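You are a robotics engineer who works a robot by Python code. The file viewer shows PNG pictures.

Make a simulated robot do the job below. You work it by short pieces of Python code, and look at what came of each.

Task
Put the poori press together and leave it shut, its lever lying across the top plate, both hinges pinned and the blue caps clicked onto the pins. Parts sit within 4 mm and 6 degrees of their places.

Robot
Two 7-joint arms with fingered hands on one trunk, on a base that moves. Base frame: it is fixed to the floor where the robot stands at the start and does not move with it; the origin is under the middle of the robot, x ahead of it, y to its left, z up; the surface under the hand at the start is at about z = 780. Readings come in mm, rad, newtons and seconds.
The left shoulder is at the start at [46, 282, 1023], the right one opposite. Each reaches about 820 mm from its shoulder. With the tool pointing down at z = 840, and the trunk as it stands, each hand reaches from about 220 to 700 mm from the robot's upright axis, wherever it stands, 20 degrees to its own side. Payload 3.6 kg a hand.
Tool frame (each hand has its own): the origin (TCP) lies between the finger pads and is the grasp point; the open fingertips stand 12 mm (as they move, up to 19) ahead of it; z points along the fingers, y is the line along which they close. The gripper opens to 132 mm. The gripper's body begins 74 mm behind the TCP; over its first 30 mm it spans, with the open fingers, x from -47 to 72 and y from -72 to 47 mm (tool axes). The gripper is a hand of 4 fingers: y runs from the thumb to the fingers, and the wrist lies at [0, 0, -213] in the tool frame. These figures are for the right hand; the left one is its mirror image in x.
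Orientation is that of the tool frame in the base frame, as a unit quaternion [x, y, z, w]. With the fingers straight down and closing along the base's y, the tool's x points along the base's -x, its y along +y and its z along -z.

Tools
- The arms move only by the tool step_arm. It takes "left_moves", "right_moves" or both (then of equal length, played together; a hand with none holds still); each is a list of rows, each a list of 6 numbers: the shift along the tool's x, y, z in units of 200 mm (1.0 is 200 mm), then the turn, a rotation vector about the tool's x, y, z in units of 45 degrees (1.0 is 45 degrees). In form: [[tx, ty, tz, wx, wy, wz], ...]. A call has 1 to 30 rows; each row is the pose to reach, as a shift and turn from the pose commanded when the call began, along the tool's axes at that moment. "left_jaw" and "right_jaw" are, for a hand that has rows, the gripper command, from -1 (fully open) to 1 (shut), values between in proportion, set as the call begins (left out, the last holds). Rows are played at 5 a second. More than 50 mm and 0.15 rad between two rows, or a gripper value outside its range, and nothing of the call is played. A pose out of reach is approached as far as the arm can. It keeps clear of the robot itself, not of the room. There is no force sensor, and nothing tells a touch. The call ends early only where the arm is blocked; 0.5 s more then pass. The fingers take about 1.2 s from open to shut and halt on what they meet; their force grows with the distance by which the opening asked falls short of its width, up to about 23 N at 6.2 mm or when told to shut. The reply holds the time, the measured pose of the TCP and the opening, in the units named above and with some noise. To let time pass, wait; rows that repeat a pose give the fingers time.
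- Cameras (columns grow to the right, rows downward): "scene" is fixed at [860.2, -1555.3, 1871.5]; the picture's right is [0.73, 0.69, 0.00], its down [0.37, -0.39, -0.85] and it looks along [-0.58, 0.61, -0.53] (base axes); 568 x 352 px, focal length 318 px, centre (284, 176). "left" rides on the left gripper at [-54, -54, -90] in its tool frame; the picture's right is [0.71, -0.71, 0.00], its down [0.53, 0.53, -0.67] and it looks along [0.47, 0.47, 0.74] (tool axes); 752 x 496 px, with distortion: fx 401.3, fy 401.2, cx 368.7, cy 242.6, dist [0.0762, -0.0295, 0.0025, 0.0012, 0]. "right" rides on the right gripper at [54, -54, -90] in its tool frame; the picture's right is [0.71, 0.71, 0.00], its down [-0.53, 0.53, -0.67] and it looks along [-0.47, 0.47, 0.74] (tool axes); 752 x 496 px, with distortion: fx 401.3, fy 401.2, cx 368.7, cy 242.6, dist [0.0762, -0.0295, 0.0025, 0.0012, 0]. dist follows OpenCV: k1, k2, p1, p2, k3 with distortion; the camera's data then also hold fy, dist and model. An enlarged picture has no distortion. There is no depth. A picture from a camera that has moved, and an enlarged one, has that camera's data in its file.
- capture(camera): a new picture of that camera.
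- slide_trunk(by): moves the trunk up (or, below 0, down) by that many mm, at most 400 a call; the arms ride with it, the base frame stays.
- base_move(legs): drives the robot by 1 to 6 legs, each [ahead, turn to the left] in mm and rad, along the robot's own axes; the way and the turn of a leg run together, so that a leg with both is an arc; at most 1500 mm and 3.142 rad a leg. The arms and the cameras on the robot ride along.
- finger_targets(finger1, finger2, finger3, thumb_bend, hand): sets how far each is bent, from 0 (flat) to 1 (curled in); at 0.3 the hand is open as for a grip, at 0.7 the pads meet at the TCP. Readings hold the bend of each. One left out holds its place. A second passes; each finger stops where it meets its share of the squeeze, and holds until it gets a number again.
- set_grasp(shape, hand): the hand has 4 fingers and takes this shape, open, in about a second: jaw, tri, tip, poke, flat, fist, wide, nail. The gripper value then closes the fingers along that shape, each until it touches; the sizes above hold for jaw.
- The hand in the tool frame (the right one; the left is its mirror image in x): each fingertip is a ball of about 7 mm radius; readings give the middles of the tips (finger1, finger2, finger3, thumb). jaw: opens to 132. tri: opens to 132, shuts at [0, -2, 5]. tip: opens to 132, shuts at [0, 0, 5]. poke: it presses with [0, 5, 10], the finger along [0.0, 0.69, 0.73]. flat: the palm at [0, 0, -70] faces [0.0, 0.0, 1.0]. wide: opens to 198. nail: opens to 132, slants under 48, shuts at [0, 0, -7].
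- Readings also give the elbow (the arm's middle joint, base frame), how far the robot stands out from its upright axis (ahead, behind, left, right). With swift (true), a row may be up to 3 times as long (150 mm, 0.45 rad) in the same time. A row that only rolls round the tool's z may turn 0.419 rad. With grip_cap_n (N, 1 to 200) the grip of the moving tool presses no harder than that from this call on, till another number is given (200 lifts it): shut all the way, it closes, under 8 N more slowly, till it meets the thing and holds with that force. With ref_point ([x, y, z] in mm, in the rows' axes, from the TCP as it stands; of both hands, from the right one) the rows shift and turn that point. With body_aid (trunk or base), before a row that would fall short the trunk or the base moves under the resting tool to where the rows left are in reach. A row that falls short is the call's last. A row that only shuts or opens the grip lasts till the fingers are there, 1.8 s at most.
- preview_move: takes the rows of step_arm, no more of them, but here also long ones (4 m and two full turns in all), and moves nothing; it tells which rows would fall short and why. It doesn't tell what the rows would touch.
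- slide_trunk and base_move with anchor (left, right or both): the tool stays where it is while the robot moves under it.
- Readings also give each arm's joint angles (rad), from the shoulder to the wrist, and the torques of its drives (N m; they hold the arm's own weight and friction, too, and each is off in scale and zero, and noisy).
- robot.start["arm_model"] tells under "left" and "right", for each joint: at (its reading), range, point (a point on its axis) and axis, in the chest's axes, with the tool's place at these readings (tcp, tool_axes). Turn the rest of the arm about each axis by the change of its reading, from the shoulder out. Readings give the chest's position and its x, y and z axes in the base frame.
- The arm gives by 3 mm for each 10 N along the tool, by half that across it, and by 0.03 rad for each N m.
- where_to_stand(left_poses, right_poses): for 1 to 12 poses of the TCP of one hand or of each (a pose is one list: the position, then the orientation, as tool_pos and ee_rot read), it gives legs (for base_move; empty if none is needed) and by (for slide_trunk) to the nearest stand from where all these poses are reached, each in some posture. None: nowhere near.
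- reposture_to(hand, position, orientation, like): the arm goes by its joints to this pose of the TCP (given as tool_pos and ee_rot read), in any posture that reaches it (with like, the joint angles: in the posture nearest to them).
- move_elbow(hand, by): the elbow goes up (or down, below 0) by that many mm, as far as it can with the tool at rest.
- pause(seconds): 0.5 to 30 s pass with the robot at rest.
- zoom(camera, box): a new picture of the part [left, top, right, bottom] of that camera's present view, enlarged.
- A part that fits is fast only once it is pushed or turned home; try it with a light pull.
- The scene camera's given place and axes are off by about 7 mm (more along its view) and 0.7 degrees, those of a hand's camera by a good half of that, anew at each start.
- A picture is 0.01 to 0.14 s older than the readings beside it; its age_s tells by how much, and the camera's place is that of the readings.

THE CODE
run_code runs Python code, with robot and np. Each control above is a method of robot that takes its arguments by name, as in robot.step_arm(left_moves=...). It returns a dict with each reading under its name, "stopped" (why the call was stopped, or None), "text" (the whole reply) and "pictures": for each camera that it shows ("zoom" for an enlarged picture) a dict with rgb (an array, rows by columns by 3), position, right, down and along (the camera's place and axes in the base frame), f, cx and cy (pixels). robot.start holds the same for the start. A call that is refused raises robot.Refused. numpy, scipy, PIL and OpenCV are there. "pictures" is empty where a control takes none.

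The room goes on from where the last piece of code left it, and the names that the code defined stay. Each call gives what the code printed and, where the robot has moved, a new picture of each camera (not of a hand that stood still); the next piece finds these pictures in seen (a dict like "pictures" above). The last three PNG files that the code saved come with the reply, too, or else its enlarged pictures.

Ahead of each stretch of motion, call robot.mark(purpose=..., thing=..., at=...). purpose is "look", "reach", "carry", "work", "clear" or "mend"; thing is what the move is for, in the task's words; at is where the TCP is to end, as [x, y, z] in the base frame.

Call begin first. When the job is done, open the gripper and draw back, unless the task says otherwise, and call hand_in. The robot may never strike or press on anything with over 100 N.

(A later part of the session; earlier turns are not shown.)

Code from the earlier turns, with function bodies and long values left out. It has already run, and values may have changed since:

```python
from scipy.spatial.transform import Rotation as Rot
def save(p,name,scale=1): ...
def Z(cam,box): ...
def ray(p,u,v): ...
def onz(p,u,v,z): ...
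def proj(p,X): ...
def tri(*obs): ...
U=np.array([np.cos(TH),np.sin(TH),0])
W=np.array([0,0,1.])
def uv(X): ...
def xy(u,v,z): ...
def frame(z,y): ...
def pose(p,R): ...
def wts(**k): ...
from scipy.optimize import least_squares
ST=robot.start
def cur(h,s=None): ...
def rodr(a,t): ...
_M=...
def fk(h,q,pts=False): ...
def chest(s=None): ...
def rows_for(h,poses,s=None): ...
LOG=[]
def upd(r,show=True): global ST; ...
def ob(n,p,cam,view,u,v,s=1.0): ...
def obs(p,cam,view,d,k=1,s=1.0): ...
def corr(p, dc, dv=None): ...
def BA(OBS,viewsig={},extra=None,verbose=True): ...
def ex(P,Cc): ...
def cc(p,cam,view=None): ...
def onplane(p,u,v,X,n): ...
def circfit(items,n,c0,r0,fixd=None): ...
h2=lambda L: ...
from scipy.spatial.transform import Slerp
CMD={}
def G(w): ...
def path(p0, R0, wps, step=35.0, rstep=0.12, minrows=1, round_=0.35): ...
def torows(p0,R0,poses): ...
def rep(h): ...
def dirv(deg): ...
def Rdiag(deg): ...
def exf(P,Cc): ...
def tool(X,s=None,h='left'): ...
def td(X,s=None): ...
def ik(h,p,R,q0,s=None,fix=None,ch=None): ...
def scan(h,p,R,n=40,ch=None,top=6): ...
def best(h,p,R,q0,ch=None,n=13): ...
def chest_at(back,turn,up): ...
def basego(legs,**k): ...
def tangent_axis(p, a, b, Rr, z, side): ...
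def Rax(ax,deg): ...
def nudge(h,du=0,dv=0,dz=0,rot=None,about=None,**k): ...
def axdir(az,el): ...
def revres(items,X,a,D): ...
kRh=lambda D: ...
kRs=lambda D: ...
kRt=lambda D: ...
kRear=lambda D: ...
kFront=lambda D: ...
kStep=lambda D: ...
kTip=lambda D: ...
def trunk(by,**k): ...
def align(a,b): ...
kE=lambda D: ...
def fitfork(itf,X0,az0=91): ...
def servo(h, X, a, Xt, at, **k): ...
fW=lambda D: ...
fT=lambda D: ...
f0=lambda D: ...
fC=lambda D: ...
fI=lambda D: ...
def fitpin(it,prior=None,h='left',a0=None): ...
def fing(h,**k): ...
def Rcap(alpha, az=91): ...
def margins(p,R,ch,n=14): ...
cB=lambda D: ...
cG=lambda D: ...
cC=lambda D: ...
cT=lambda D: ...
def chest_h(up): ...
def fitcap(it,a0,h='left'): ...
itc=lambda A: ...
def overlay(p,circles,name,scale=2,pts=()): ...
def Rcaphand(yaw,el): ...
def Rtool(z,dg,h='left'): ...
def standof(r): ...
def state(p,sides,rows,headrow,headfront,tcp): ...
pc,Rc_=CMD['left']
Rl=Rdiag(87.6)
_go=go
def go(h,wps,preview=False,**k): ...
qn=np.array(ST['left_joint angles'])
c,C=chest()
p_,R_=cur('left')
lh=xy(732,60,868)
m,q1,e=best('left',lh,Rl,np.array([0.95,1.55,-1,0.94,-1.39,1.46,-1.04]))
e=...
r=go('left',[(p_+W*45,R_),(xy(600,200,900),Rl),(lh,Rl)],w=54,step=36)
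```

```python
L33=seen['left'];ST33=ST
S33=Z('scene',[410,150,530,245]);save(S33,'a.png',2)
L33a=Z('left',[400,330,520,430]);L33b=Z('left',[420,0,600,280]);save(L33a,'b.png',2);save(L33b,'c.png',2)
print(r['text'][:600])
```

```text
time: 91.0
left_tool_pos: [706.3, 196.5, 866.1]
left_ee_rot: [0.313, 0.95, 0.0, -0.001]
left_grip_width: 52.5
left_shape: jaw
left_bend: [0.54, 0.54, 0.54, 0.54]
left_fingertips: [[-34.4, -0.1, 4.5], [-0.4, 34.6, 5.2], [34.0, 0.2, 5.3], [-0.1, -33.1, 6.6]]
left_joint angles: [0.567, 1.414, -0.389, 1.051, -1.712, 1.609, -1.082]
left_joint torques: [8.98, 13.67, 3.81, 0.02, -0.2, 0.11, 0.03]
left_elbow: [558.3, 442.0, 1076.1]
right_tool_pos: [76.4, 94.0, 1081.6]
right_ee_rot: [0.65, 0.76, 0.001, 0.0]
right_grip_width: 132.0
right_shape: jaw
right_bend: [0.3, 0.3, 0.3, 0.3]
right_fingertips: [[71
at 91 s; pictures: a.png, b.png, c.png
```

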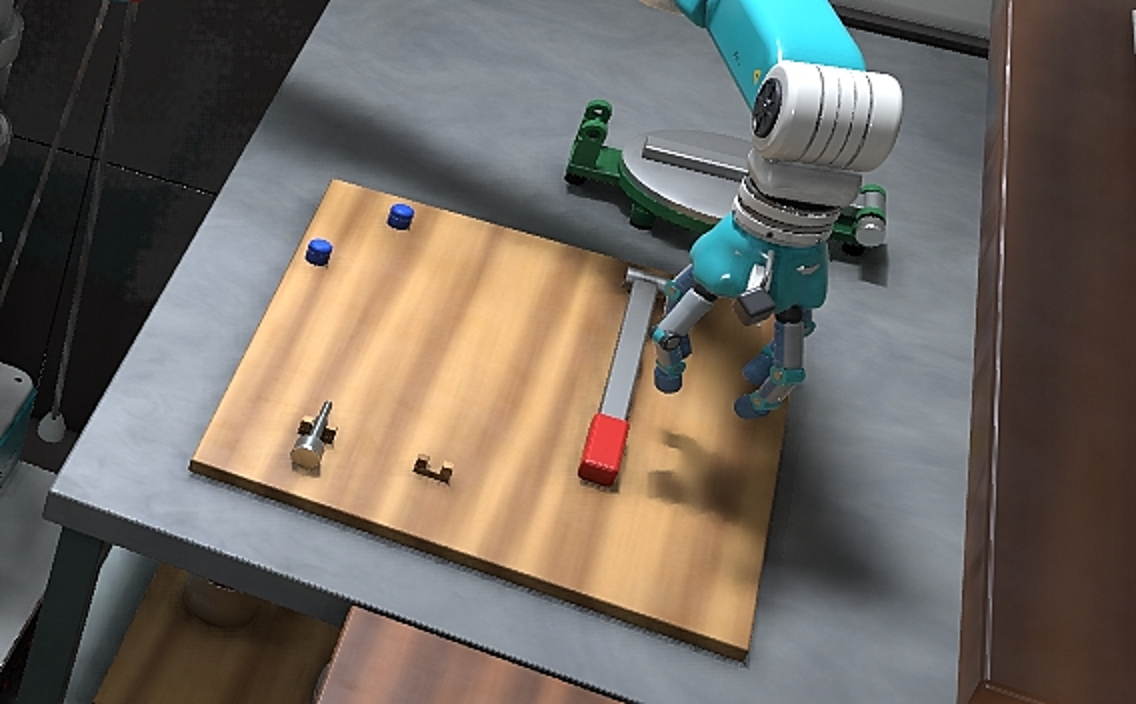

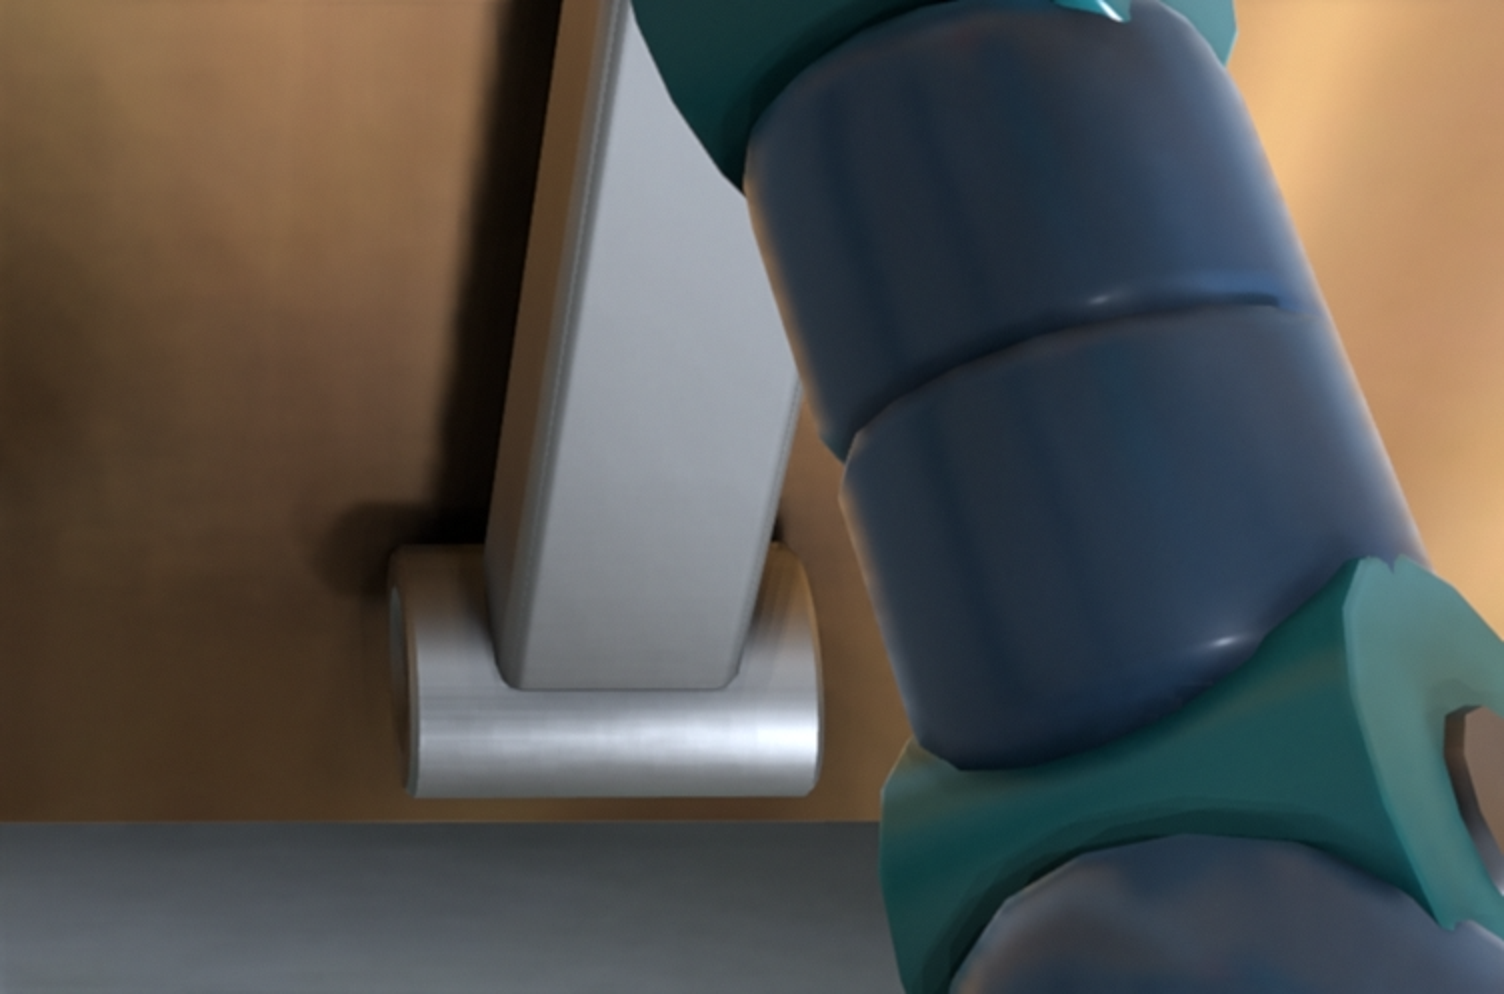

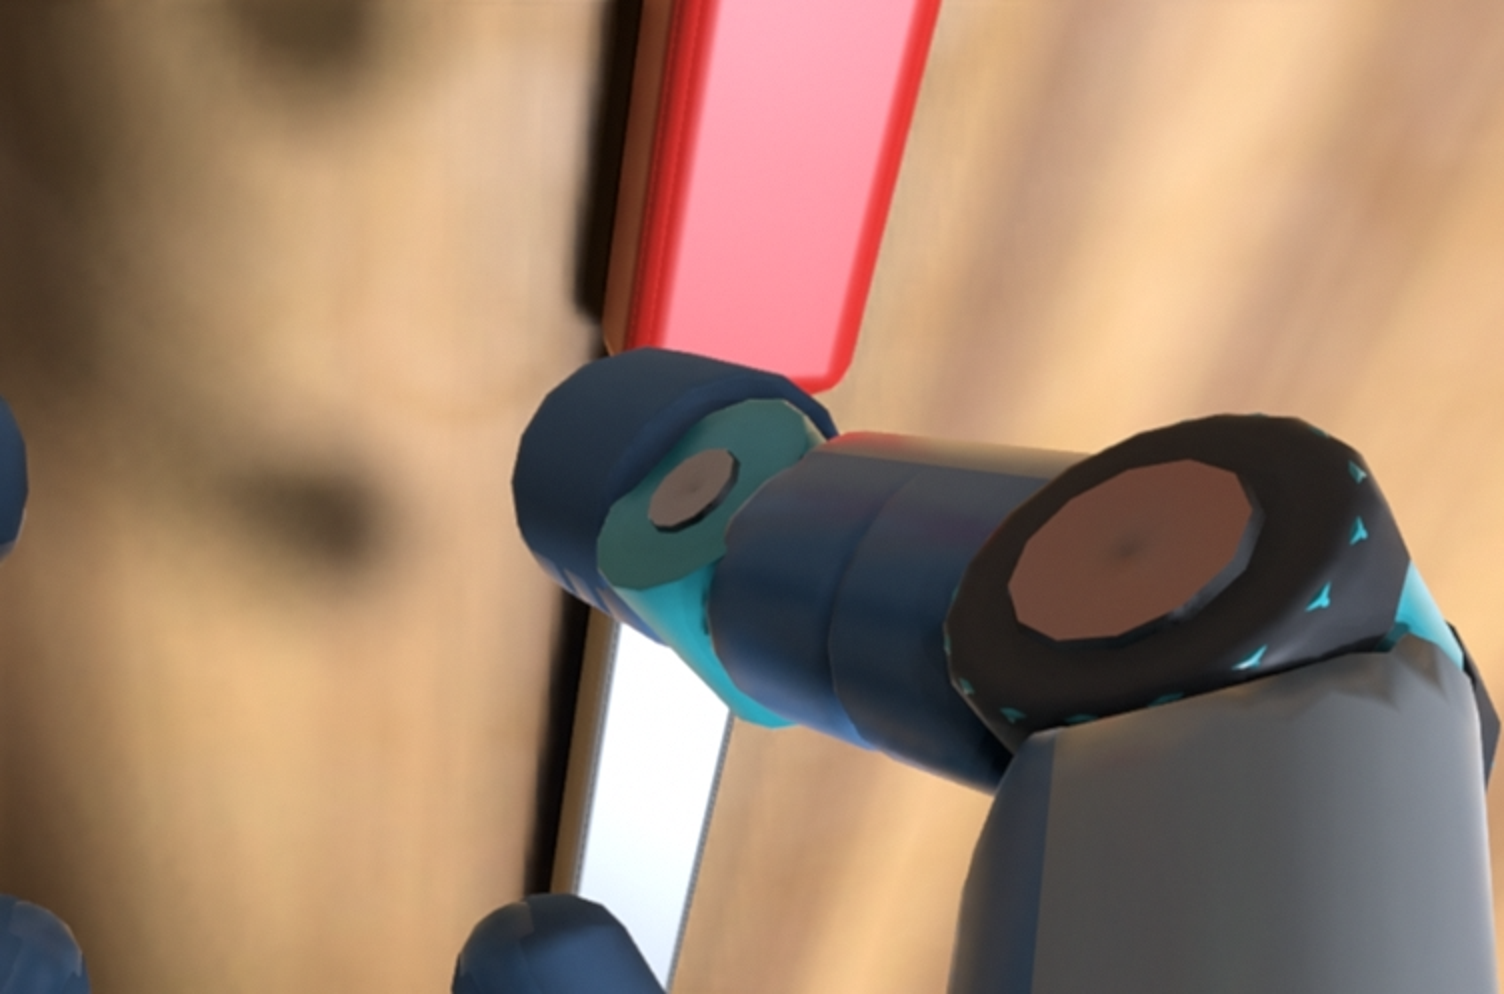

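```python
A=cc(L33a,'left');B=cc(L33b,'left');sc=cc(S33,'scene','S')
itl=[(A,'side',kE,[(420,797),(800,796),(410,545),(470,545),(778,543)])]
for z0 in (799,800,801):
    s=least_squares(lambda x:revres(itl,np.array([x[0],x[1],z0]),dirv(x[2]),dict(R=x[3]))+[(np.array([x[0],x[1],0])@U-680)*1e-2],np.r_[xy(680,290,0)[:2],-2,9.5]);T0=np.array([s.x[0],s.x[1],z0]);ta=dirv(s.x[2])
    e=[(onplane(A,u/2,v/2,T0,np.cross(ta,ray(A,u/2,v/2)[1]+0*W)*0+ray(A,u/2,v/2)[1]-ta*(ta@ray(A,u/2,v/2)[1]))-T0)@ta for u,v in [(411,700),(824,700)]]
    print(z0,uv(T0),s.x[2:],np.round(e,1))
print('bar top',[uv(onz(A,u/2,v/2,807)).round(1).tolist() for u,v in [(503,680),(742,672),(612,20),(800,385)]],[uv(onz(B,u/2,v/2,807)).round(1).tolist() for u,v in [(612,640),(730,730),(572,885),(672,980)]])
print('bar bottom edge',[uv(onz(A,u/2,v/2,793)).round(1).tolist() for u,v in [(487,545),(562,5)]])
print('handle',[uv(onz(B,u/2,v/2,810)).round(1).tolist() for u,v in [(628,345),(845,385),(680,5),(940,5)]])
print('scene',[uv(onz(sc,u/2,v/2,z)).round(1).tolist() for u,v,z in [(647,275,808),(612,417,811),(599,472,811)]])
```

```text
799 [680.   286.73 799.  ] [-1.18  9.08] [ 20.1 -11.5]
800 [680.  284.8 800. ] [-1.18  9.03] [ 20.2 -11.1]
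801 [680.   282.87 801.  ] [-1.18  8.97] [ 20.4 -10.7]
bar top [[694.5, 272.6, 807.0], [677.2, 271.9, 807.0], [692.6, 191.7, 807.0], [677.1, 232.9, 807.0]] [[690.6, 84.6, 807.0], [674.4, 98.7, 807.0], [691.6, 124.5, 807.0], [675.2, 144.2, 807.0]]
bar bottom edge [[693.9, 278.6, 793.0], [692.7, 209.5, 793.0]]
handle [[693.7, 47.3, 810.0], [671.1, 52.6, 810.0], [692.9, 17.2, 810.0], [670.4, 18.3, 810.0]]
scene [[683.9, 281.7, 808.0], [680.6, 50.4, 811.0], [679.9, -26.9, 811.0]]
at 91 s; pictures: none, as the robot has not moved
```

```python
def jac(h,q):
    m=_M[h];R=np.eye(3);t=np.zeros(3);ax=[];pt=[]
    for i in range(7):
        ax.append(R@m['ax'][i]);pt.append(R@m['pt'][i]+t)
        Ri=rodr(m['ax'][i],q[i]-m['at'][i]);t=R@(m['pt'][i]-Ri@m['pt'][i])+t;R=R@Ri
    p=R@m['tcp']+t
    return p,R@m['R'],np.array([np.r_[np.cross(a,p-c),300*a] for a,c in zip(ax,pt)]).T
def track(h,poses,q0=None,ch=None,sub=4,verbose=True):
    c,C=ch or chest();q=np.array(ST[h+'_joint angles'] if q0 is None else q0,float);rg=_M[h]['rg'];out=[];worst=0;big=0;mm=9
    for p,R in poses:
        pl=C.T@(p-c);Rl=C.T@R;qs=q.copy()
        for it in range(25):
            a,b,J=jac(h,q);e=np.r_[pl-a,300*Rot.from_matrix(Rl@b.T).as_rotvec()];n=np.linalg.norm(e)
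            if n<0.05:break
            e=e*min(1,12/n);free=np.ones(7,bool)
            for k in range(3):
                Jf=J*free;dq=Jf.T@np.linalg.solve(Jf@Jf.T+25*np.eye(6),e)
                bad=free&((q+dq<rg[:,0])|(q+dq>rg[:,1]))
                if not bad.any():break
                free&=~bad
            q=np.clip(q+dq,rg[:,0],rg[:,1])
        worst=max(worst,n);big=max(big,np.abs(q-qs).max());mm=min(mm,np.minimum(q-rg[:,0],rg[:,1]-q).min());out.append(q.copy())
    el=np.array([uv(c+C@fk(h,x,True)[2][3]) for x in out])
    if verbose: print('track: end',q,'err %.1f max step %.2f min margin %.2f'%(worst,big,mm),'elbow end',el[-1].round(),'elbow min z %.0f max v %.0f'%(el[:,2].min(),el[:,1].max()))
    return q,worst,big,mm
def tr(h,wps,start=None,q0=None,ch=None,**k):
    p0,R0=start or cur(h);return track(h,path(p0,R0,wps,**k),q0,ch)
# the move just made, for comparison
s0=LOG[-2];print('real end',ST['left_joint angles'])
tr('left',[(p_+W*45,R_),(xy(600,200,900),Rl),(lh,Rl)],cur('left',s0),s0['left_joint angles'],step=36)
for i,l in enumerate(LOG):
    if abs(l['time']-43.0)<0.2 or abs(l['time']-70.1)<0.2 or abs(l['time']-21.8)<.2:
        print('real',l['left_joint angles']);tr('left',[cur('left',l)],cur('left',LOG[i-1]),LOG[i-1]['left_joint angles'],ch=chest(l),step=36)
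Rl=Rdiag(89.4);gl=xy(682.9,126.5,806)
print('pick');q,_,_,_=tr('left',[(gl+W*25,Rl),(gl,Rl)],step=20)
Rq=Rdiag(181.05);Rm=Slerp([0,1],Rot.from_matrix([Rl,Rq]));tl=xy(779.6,472.6,870)
print('carry');tr('left',[(gl+W*90,Rl),(tl+W*26,Rq),(tl-W*23,Rq)],(gl,Rl),q,step=24,rstep=0.1)
```

```text
real end [0.567, 1.414, -0.389, 1.051, -1.712, 1.609, -1.082]
track: end [ 0.57  1.41 -0.39  1.05 -1.71  1.61 -1.08] err 0.0 max step 0.37 min margin 0.16 elbow end [ 631.  331. 1074.] elbow min z 1074 max v 469
real [-1.009, 0.813, 1.377, 1.925, -1.693, 1.941, -2.906]
track: end [-1.03  0.81  1.37  1.92 -1.68  1.91 -2.91] err 0.0 max step 0.17 min margin 0.06 elbow end [560. 684. 981.] elbow min z 976 max v 684
real [0.396, 2.063, -1.613, 1.347, -0.436, 0.777, -1.881]
track: end [ 0.48  2.06 -1.68  1.35 -0.47  0.78 -1.86] err 0.0 max step 0.25 min margin 0.48 elbow end [ 632.  452. 1227.] elbow min z 1091 max v 452
real [-0.541, 0.572, 1.388, 1.051, -1.056, 1.503, -2.344]
track: end [-0.66  0.6   1.2   1.05 -0.84  1.39 -2.42] err 0.0 max step 0.46 min margin 0.05 elbow end [538. 783. 926.] elbow min z 925 max v 848
pick
track: end [ 0.07  1.55 -0.25  1.5  -1.58  1.34 -0.81] err 0.0 max step 0.10 min margin 0.41 elbow end [ 651.  406. 1085.] elbow min z 1073 max v 407
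carry
track: end [-1.05  0.88  1.09  1.68 -1.77  1.63  0.1 ] err 0.0 max step 0.34 min margin 0.06 elbow end [ 571.  673. 1050.] elbow min z 1050 max v 674
at 91 s; pictures: none, as the robot has not moved
```

```python
robot.mark(purpose='reach',thing='lever',at=[float(x) for x in gl])
p_,R_=cur('left');pc,Rc_=CMD['left']
r=go('left',[(gl+W*40,Rl),(gl+W*17,Rl)],w=48,step=22)
L34a=Z('left',[300,330,450,470]);L34b=Z('left',[240,20,510,330]);save(L34a,'a.png',2);save(L34b,'b.png',2);ST34=ST
```

```text
t 93.0 stopped None left uv [684.22 127.59 823.7 ] z [-0.001, -0.002, -1.0] y [0.717, 0.697, -0.002] w 47.9 bend [0.56, 0.56, 0.56, 0.56]
  err [1.32 1.09 0.7 ] [-0.1   0.05 -0.2 ]
  tips [[-31.5, 0.5, 5.1], [-1.0, 31.1, 4.9], [31.0, 0.0, 4.8], [-0.3, -29.8, 5.0]] 
  q [0.03, 1.585, -0.195, 1.517, -1.545, 1.353, -0.808] tq [5.14, 14.86, 5.07, -0.51, -0.05, -0.05, -0.02] elbow [ 652.87  411.79 1098.7 ] chest [  59.94  484.46 1099.3 ]
at 93 s; pictures: scene, left, a.png, b.png
```

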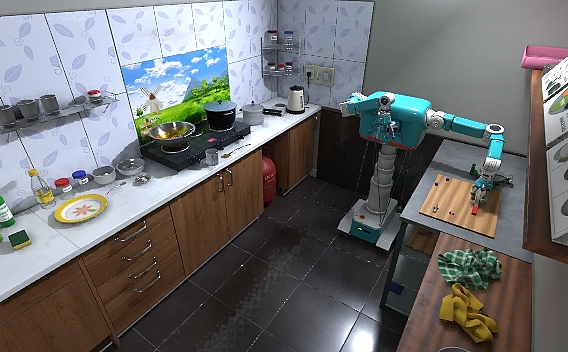

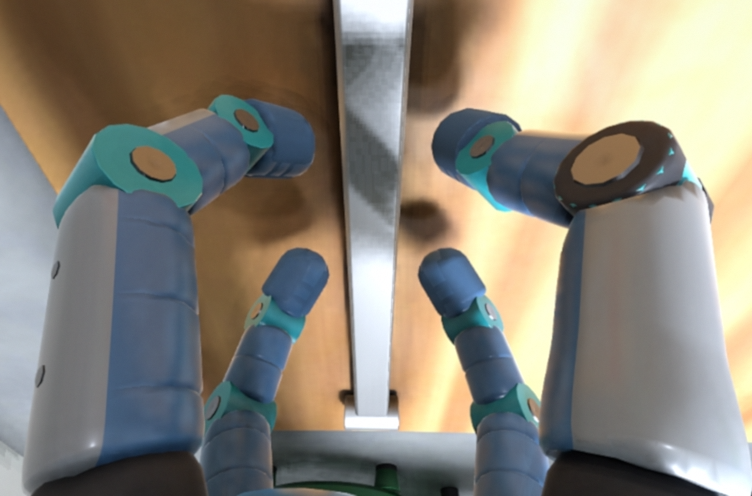

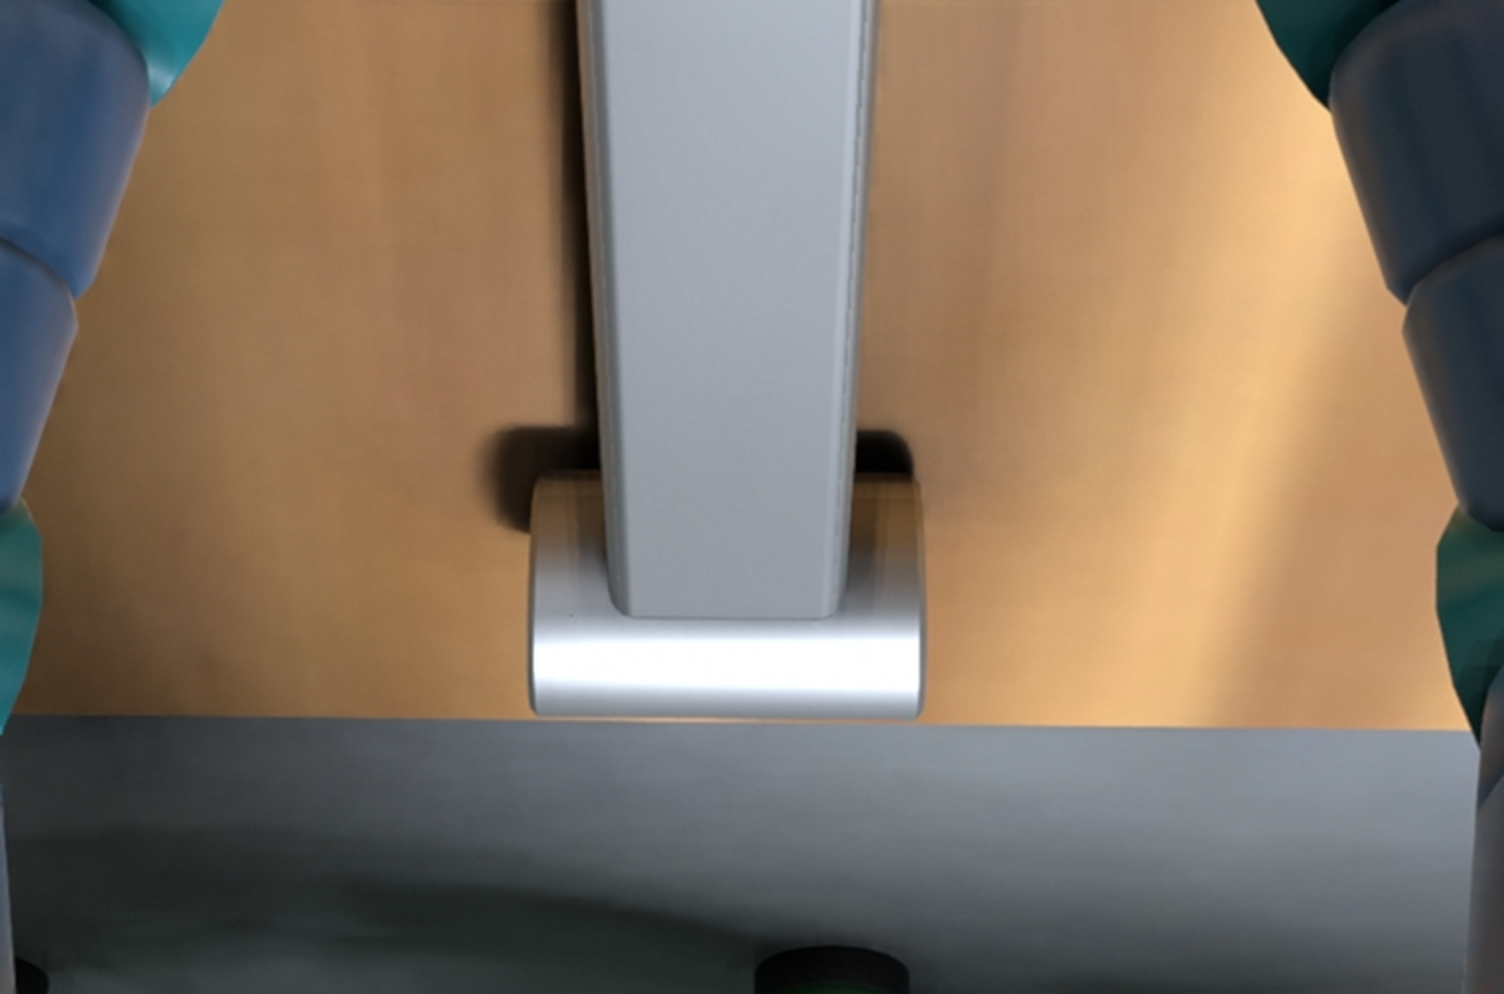

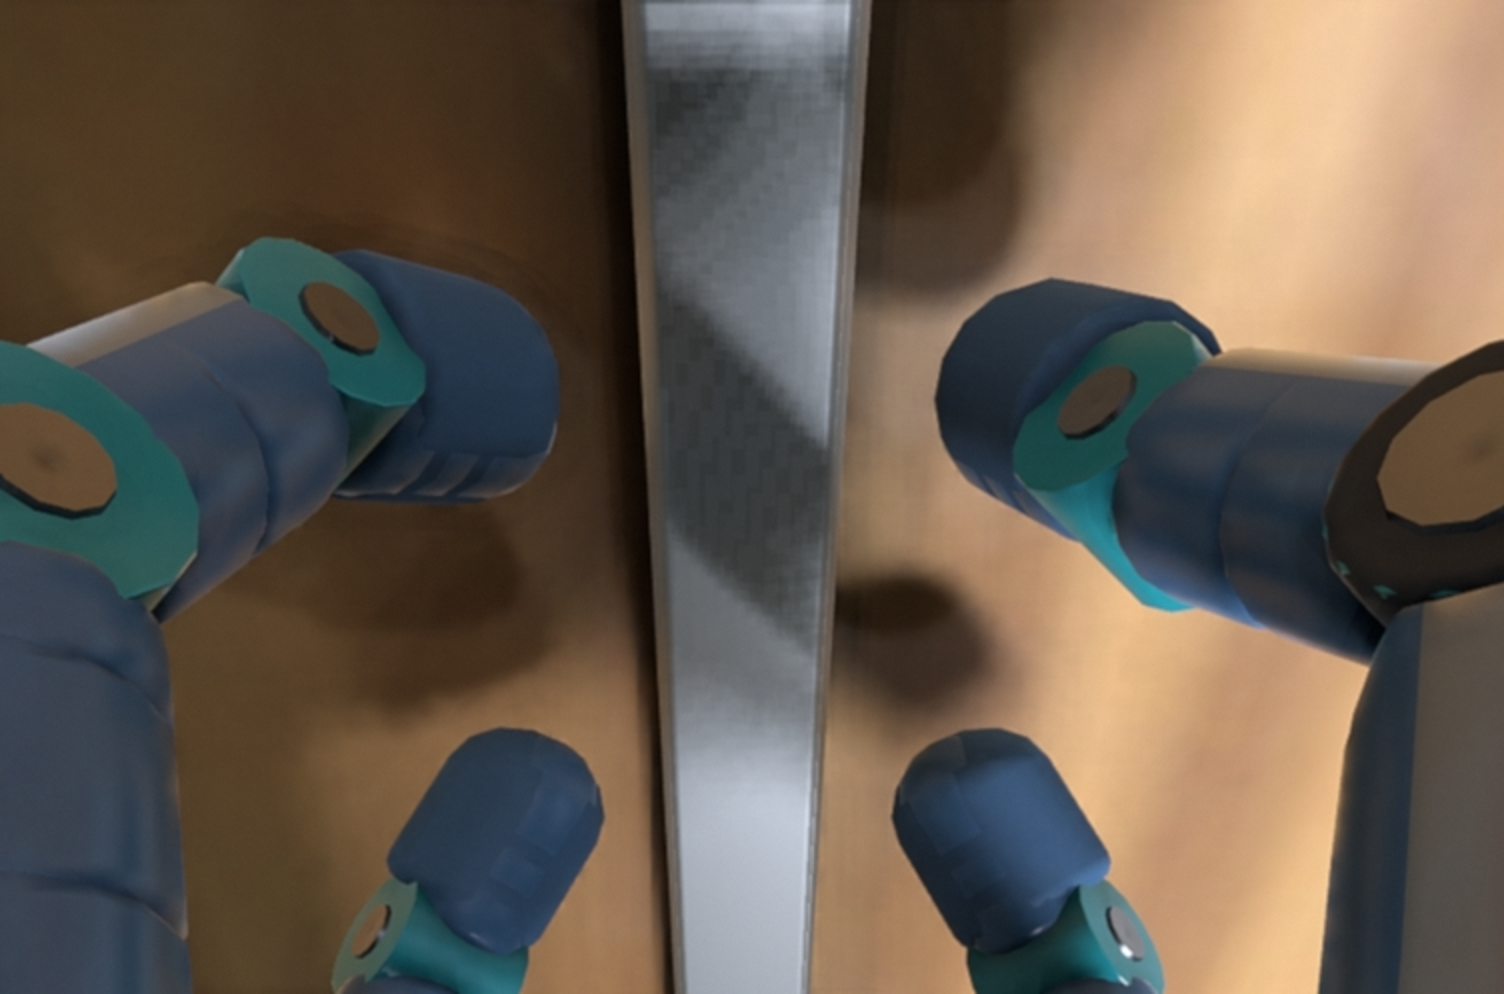

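```python
A=cc(L34a,'left');B=cc(L34b,'left')
def lever_fit(A,ends,sides,z0=800,az0=-0.6):
    # tube 30 long, R 9: ends = silhouette extremes, sides = tangent pixels
    def f(x):
        a=dirv(x[3]);r=revres([(A,'side',kE,sides)],x[:3],a,dict(R=9))
        for (u,v),sg in zip(ends,(1,-1)):
            o,d=ray(A,u/2,v/2);n=d-a*(d@a);n/=np.linalg.norm(n);q=onplane(A,u/2,v/2,x[:3]-n*8.3,n);r.append(abs((q-x[:3])@a)-15)
        return r
    p0=onz(A,np.mean(ends,0)[0]/2,np.mean(sides,0)[1]/2,z0)
    s=least_squares(f,np.r_[p0,az0]);print('tube',uv(s.x[:3]),s.x[3],'in hand',td(s.x[:3]),np.abs(s.fun).max().round(2));return s.x[:3]
T0=lever_fit(A,[(528,630),(926,630)],[(545,716),(910,719),(550,471),(900,474)])
for z in (805,807):
    print(z,[td(onz(p,u/2,v/2,z)).round(1).tolist() for p,u,v in [(B,622,10),(B,871,10),(A,607,560),(A,851,560)]])
r=nudge('left',0.2,0,-17.7,step=7)
pc,Rc_=CMD['left']
r=go('left',[(pc,Rc_)],w=0,base='cmd',grip_cap_n=200)
```

```text
tube [686.19 282.75 799.6 ] -0.7229328175767367 in hand [155.22   0.18  23.82] 0.11
805 [[-47.2, -8.4, 18.8], [-47.1, 9.6, 18.8], [138.9, -8.7, 18.4], [138.6, 9.3, 18.5]]
807 [[-47.6, -8.2, 16.8], [-47.6, 9.4, 16.8], [134.9, -8.5, 16.5], [134.5, 9.2, 16.5]]
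t 94.3 stopped None left uv [684.84 127.67 806.1 ] z [-0.001, -0.002, -1.0] y [0.717, 0.697, -0.002] w 47.9 bend [0.56, 0.56, 0.56, 0.56]
  err [1.74 1.17 0.8 ] [-0.1   0.05 -0.2 ]
  tips [[-31.5, 0.5, 5.1], [-1.0, 31.1, 4.9], [31.0, 0.0, 4.8], [-0.3, -29.8, 5.0]] 
  q [0.042, 1.55, -0.225, 1.503, -1.576, 1.333, -0.813] tq [5.13, 14.29, 4.98, -0.52, -0.14, -0.03, 0.01] elbow [ 654.3   411.82 1085.9 ] chest [  59.94  484.46 1099.3 ]
t 95.7 stopped None left uv [685.21 128.01 804.7 ] z [-0.001, -0.002, -1.0] y [0.717, 0.697, -0.002] w 24.9 bend [0.63, 0.63, 0.64, 0.63]
  err [ 2.11  1.51 -0.6 ] [-0.1   0.05 -0.2 ]
  tips [[-19.2, -0.1, 4.4], [-0.2, 19.3, 5.3], [18.6, -0.1, 5.5], [-0.2, -18.3, 4.7]] 
  q [0.038, 1.55, -0.225, 1.503, -1.576, 1.33, -0.813] tq [5.91, 14.31, 4.85, -0.87, -0.28, 0.01, 0.02] elbow [ 654.14  408.39 1086.2 ] chest [  60.02  484.35 1099.2 ]
at 96 s; pictures: scene, left
```

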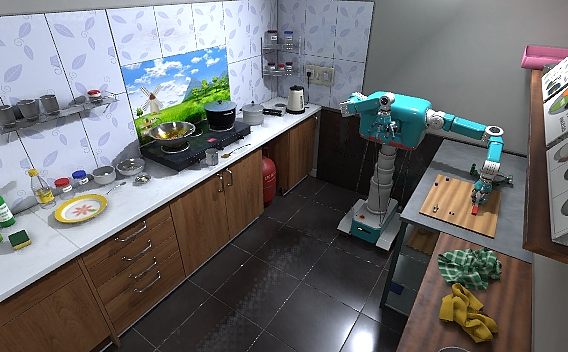

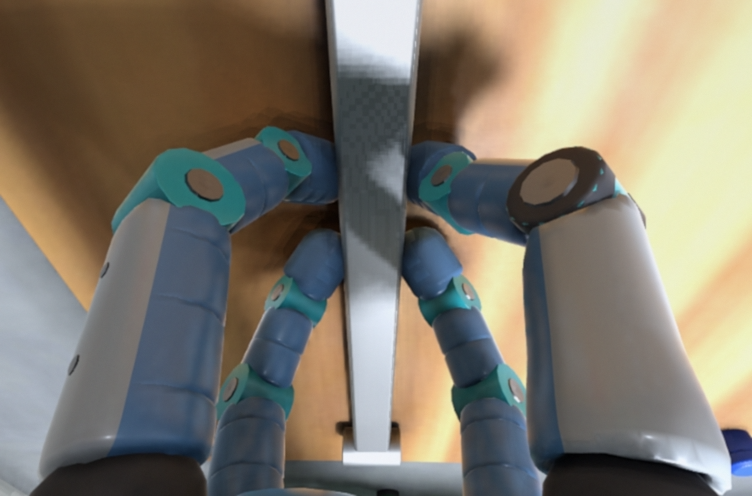

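```python
robot.mark(purpose='carry',thing='lever',at=[float(x) for x in xy(775,473,845)])
L35a=Z('left',[300,370,450,490]);ST35=ST
r=nudge('left',0,0,24,step=9)
L36a=Z('left',[300,370,450,490]);save(L35a,'a.png',2);save(L36a,'b.png',2)
```

```text
t 97.0 stopped None left uv [685.17 126.18 829.6 ] z [-0.001, -0.002, -1.0] y [0.717, 0.697, -0.002] w 25.5 bend [0.64, 0.64, 0.64, 0.63]
  err [ 2.07 -0.32  0.3 ] [-0.1   0.05 -0.2 ]
  tips [[-17.6, 0.1, 4.2], [0.6, 17.6, 4.6], [17.1, 0.8, 3.7], [0.1, -16.3, 4.0]] 
  q [0.026, 1.6, -0.19, 1.518, -1.529, 1.356, -0.81] tq [6.34, 14.58, 5.29, -0.83, -0.16, 0.04, 0.04] elbow [ 651.81  411.08 1102.6 ] chest [  60.02  484.35 1099.2 ]
at 97 s; pictures: scene, left, a.png, b.png
```

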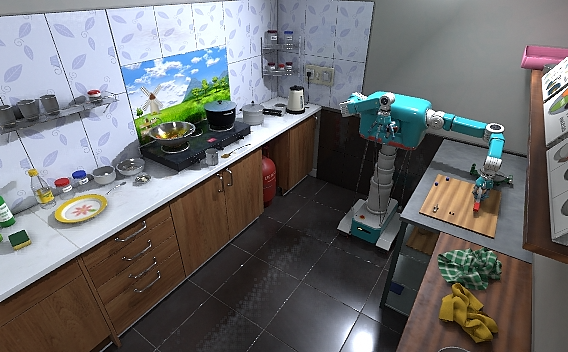

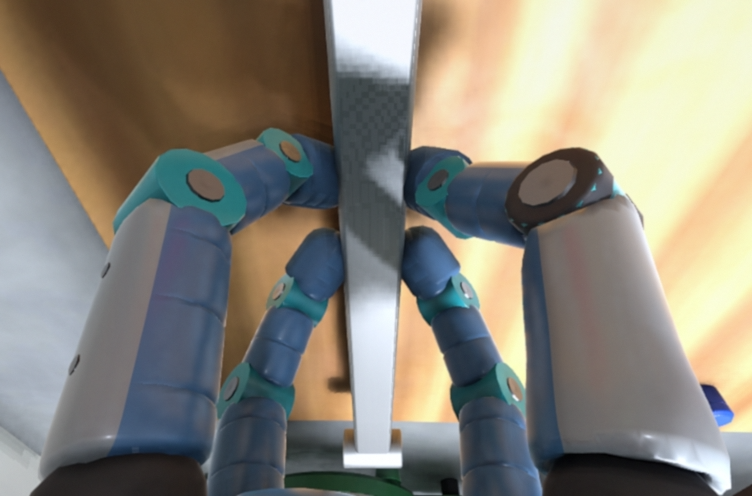

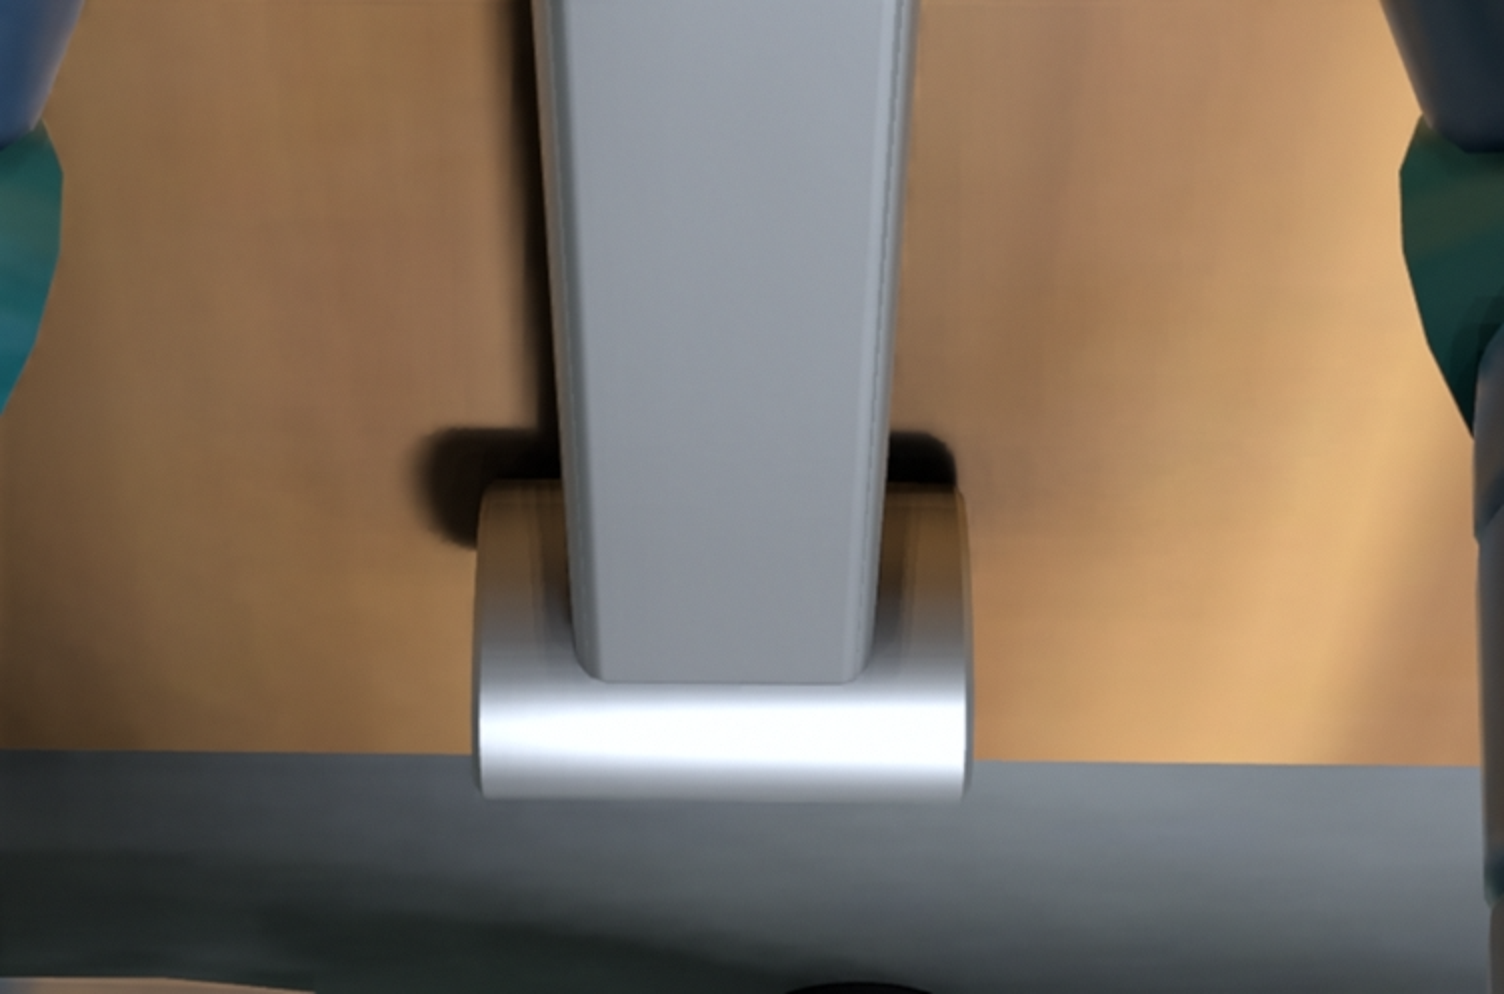

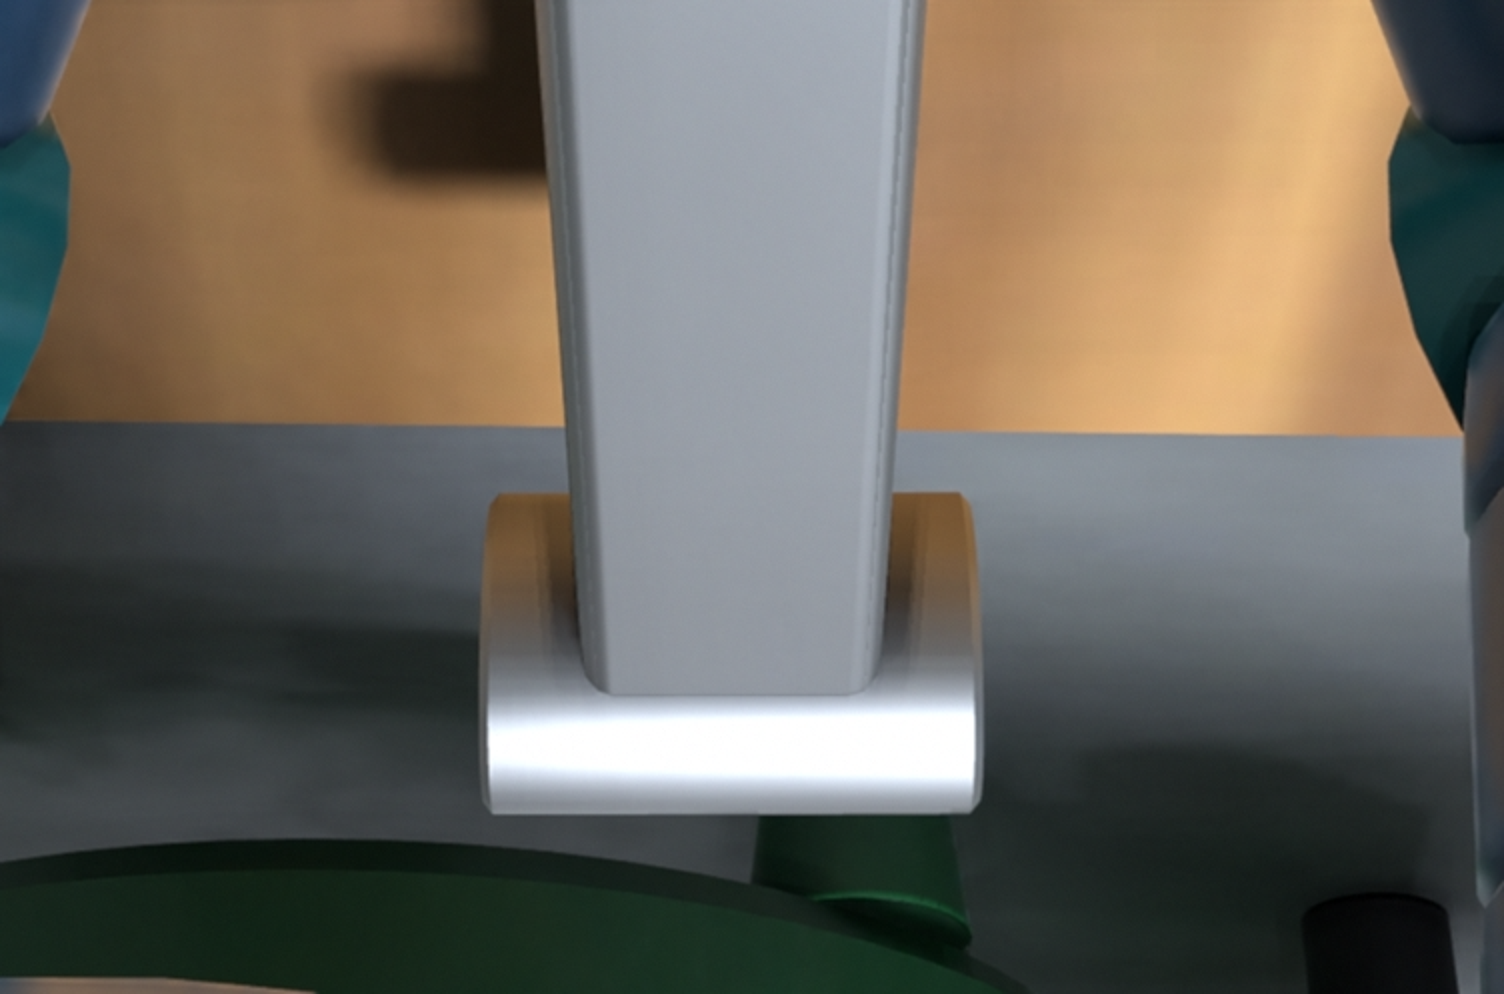

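```python
A=cc(L36a,'left');T0=lever_fit(A,[(479,700),(984,700)],[(500,813),(965,814),(505,493),(955,493)],z0=825)
p_,R_=cur('left');tubeT=R_.T@(T0-p_)
TC=xy(619.8,470.5,838.7);Rq=Rdiag(181.05)
tl=TC+W*23-Rq@tubeT;print(uv(tl))
pc,Rc_=CMD['left'];Rm=Slerp([0,1],Rot.from_matrix([Rc_,Rq]))
wp=[(pc+xy(5,15,58),Rm(0.03).as_matrix()),(tl+xy(-5,-20,24),Rm(0.97).as_matrix()),(tl,Rq)]
tr('left',wp+[(tl-W*23,Rq)],step=22,rstep=0.09)
r=go('left',wp,base='cmd',step=22,rstep=0.09)
L37a=Z('left',[300,370,450,490]);S37=Z('scene',[460,150,525,195]);save(L37a,'a.png',2);save(S37,'b.png',2)
```

```text
tube [686.19 280.7  826.34] 0.3709071779396244 in hand [154.52   1.14   2.99] 0.1
[774.28 474.47 864.69]
track: end [-1.08  0.88  1.07  1.71 -1.75  1.59  0.11] err 0.0 max step 0.24 min margin 0.04 elbow end [ 568.  678. 1055.] elbow min z 1055 max v 678
t 102.5 stopped None left uv [776.49 475.47 866.  ] z [-0.002, -0.001, -1.0] y [-0.716, 0.698, 0.001] w 25.3 bend [0.64, 0.64, 0.64, 0.63]
  err [2.21 1.   1.31] [-0.03  0.11 -0.33]
  tips [[-17.6, 0.1, 4.2], [0.6, 17.6, 4.6], [17.1, 0.8, 3.7], [0.1, -16.3, 4.0]] 
  q [-1.004, 0.846, 1.162, 1.712, -1.805, 1.733, 0.084] tq [-6.92, 8.37, 5.44, 1.02, -0.2, 0.06, 0.08] elbow [ 567.78  671.6  1039.2 ] chest [  61.35  485.41 1104.6 ]
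at 103 s; pictures: scene, left, a.png, b.png
```

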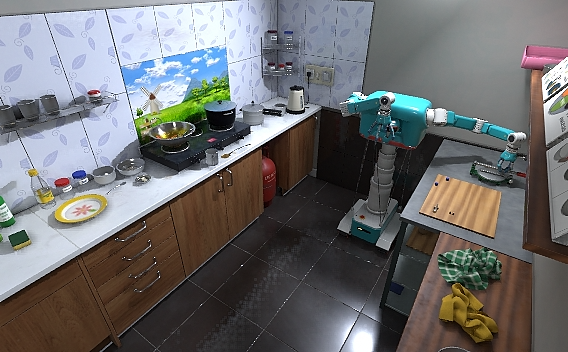

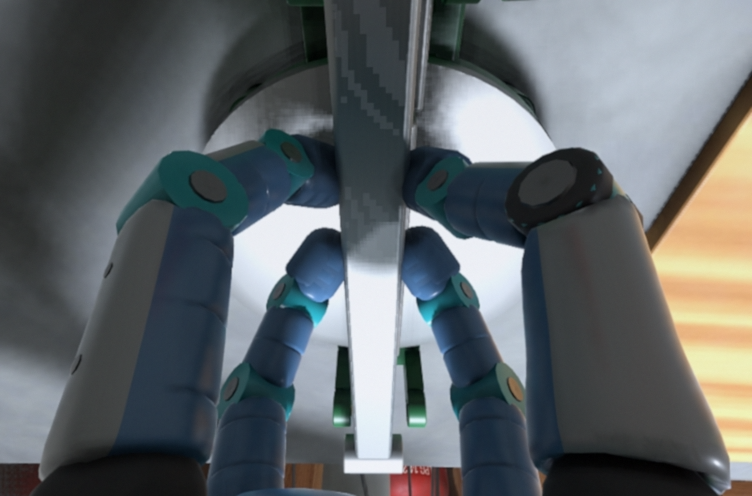

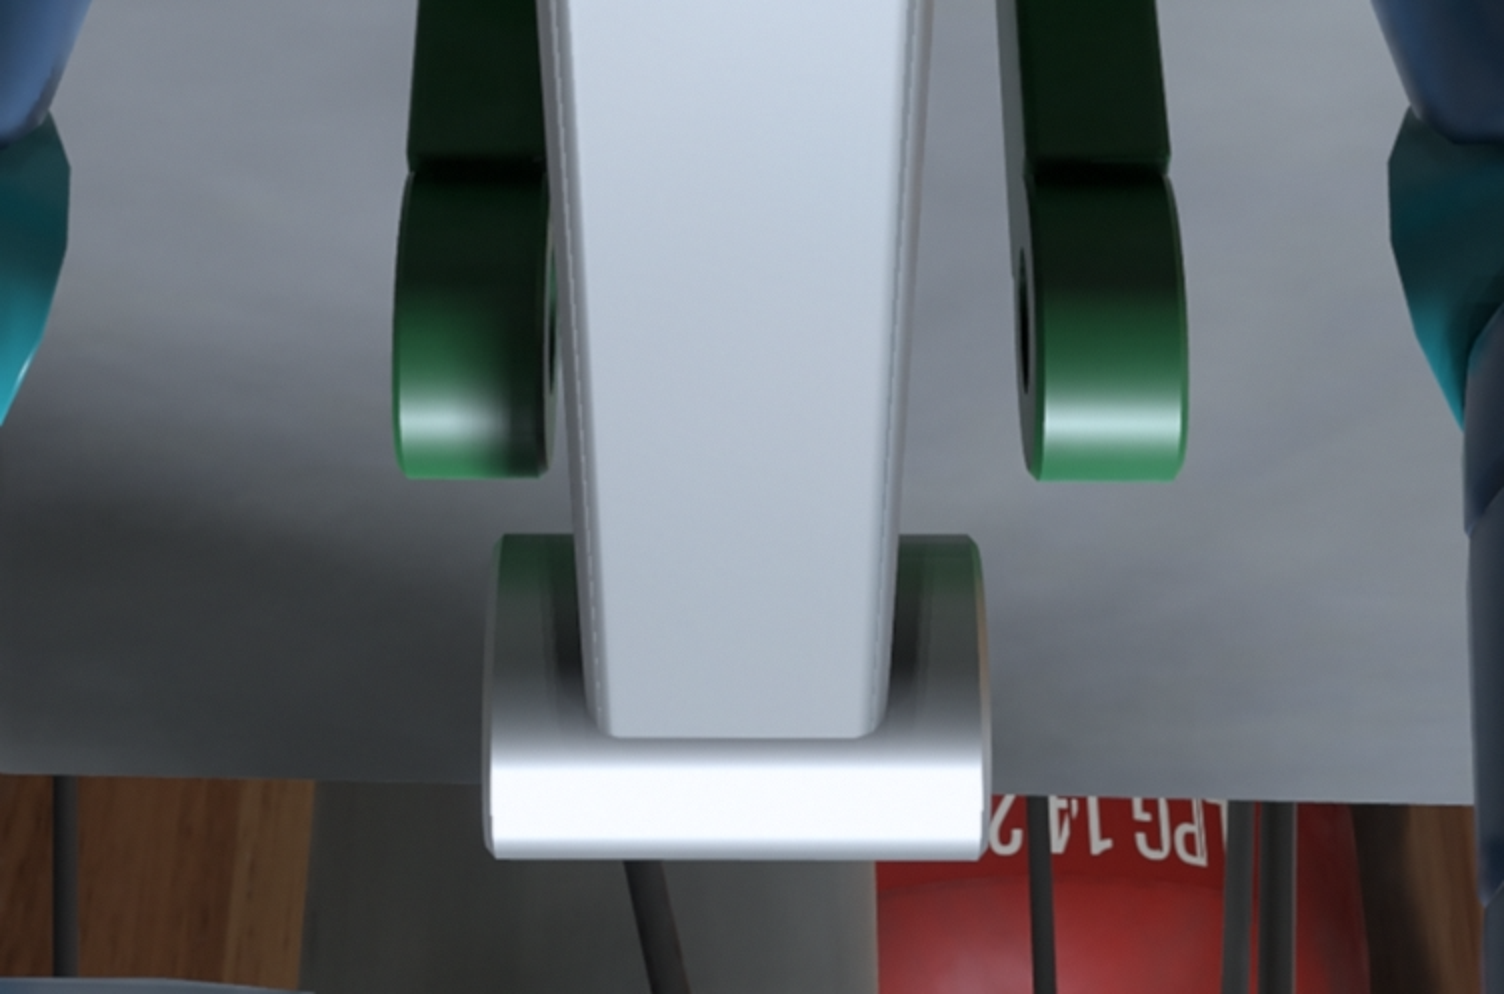

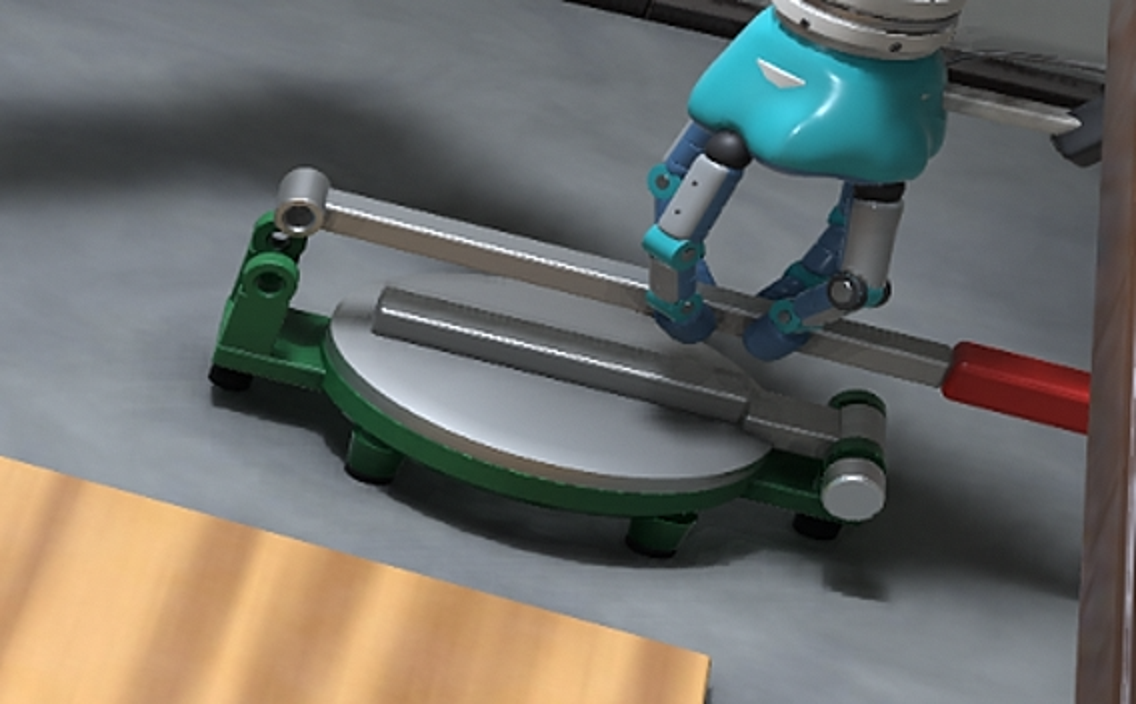

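```python
A=cc(L37a,'left');p_,R_=cur('left')
def ear_fit(A,ends,sides,z0=838.7,az0=91.05):
    def f(x):
        a=dirv(az0);r=revres([(A,'side',kE,sides)],x[:3],a,dict(R=10))
        for (u,v) in ends:
            o,d=ray(A,u/2,v/2);n=d-a*(d@a);n/=np.linalg.norm(n);q=onplane(A,u/2,v/2,x[:3]-n*9.3,n);r.append(abs((q-x[:3])@a)-26)
        return r+[(x[2]-z0)*0.15]
    s=least_squares(f,TC);print('fork',uv(s.x[:3]),s.fun.round(2));return s.x
Tf=ear_fit(A,[(392,400),(1189,390)],[(410,478),(538,478),(1042,480),(1172,480)])
T0=lever_fit(A,[(483,750),(992,750)],[(500,858),(975,860),(505,534),(965,535)],z0=864,az0=91)
print('delta',uv(Tf-T0))
sc=cc(S37,'scene','S');print('scene tube',uv(onz(sc,299/2,216/2,T0[2])),'ear',uv(onz(sc,268/2,281/2,Tf[2])))
L37=cc(robot.capture(camera='left')['pictures']['left'],'left');zb=p_[2]+1
print('bar near camera',[uv(onz(L37,u,v,zb)).round(1).tolist() for u,v in [(324,3),(425,3)]],'neck',[uv(onz(L37,u,v,829)).round(1).tolist() for u,v in [(433,3),(428,50)]])
```

```text
fork [617.54 468.74 839.36] [ 0.08  0.03 -0.02 -0.07  0.03  0.03  0.1 ]
tube [622.1  472.14 865.59] 91.5467141810412 in hand [154.42   1.4    0.71] 0.1
delta [ -4.56  -3.4  -26.23]
scene tube [620.9  456.28 865.59] ear [618.2  445.29 839.36]
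bar near camera [[830.1, 484.2, 867.0], [830.3, 465.7, 867.0]] neck [[822.6, 459.4, 829.0], [811.2, 459.4, 829.0]]
at 103 s; pictures: none, as the robot has not moved
```

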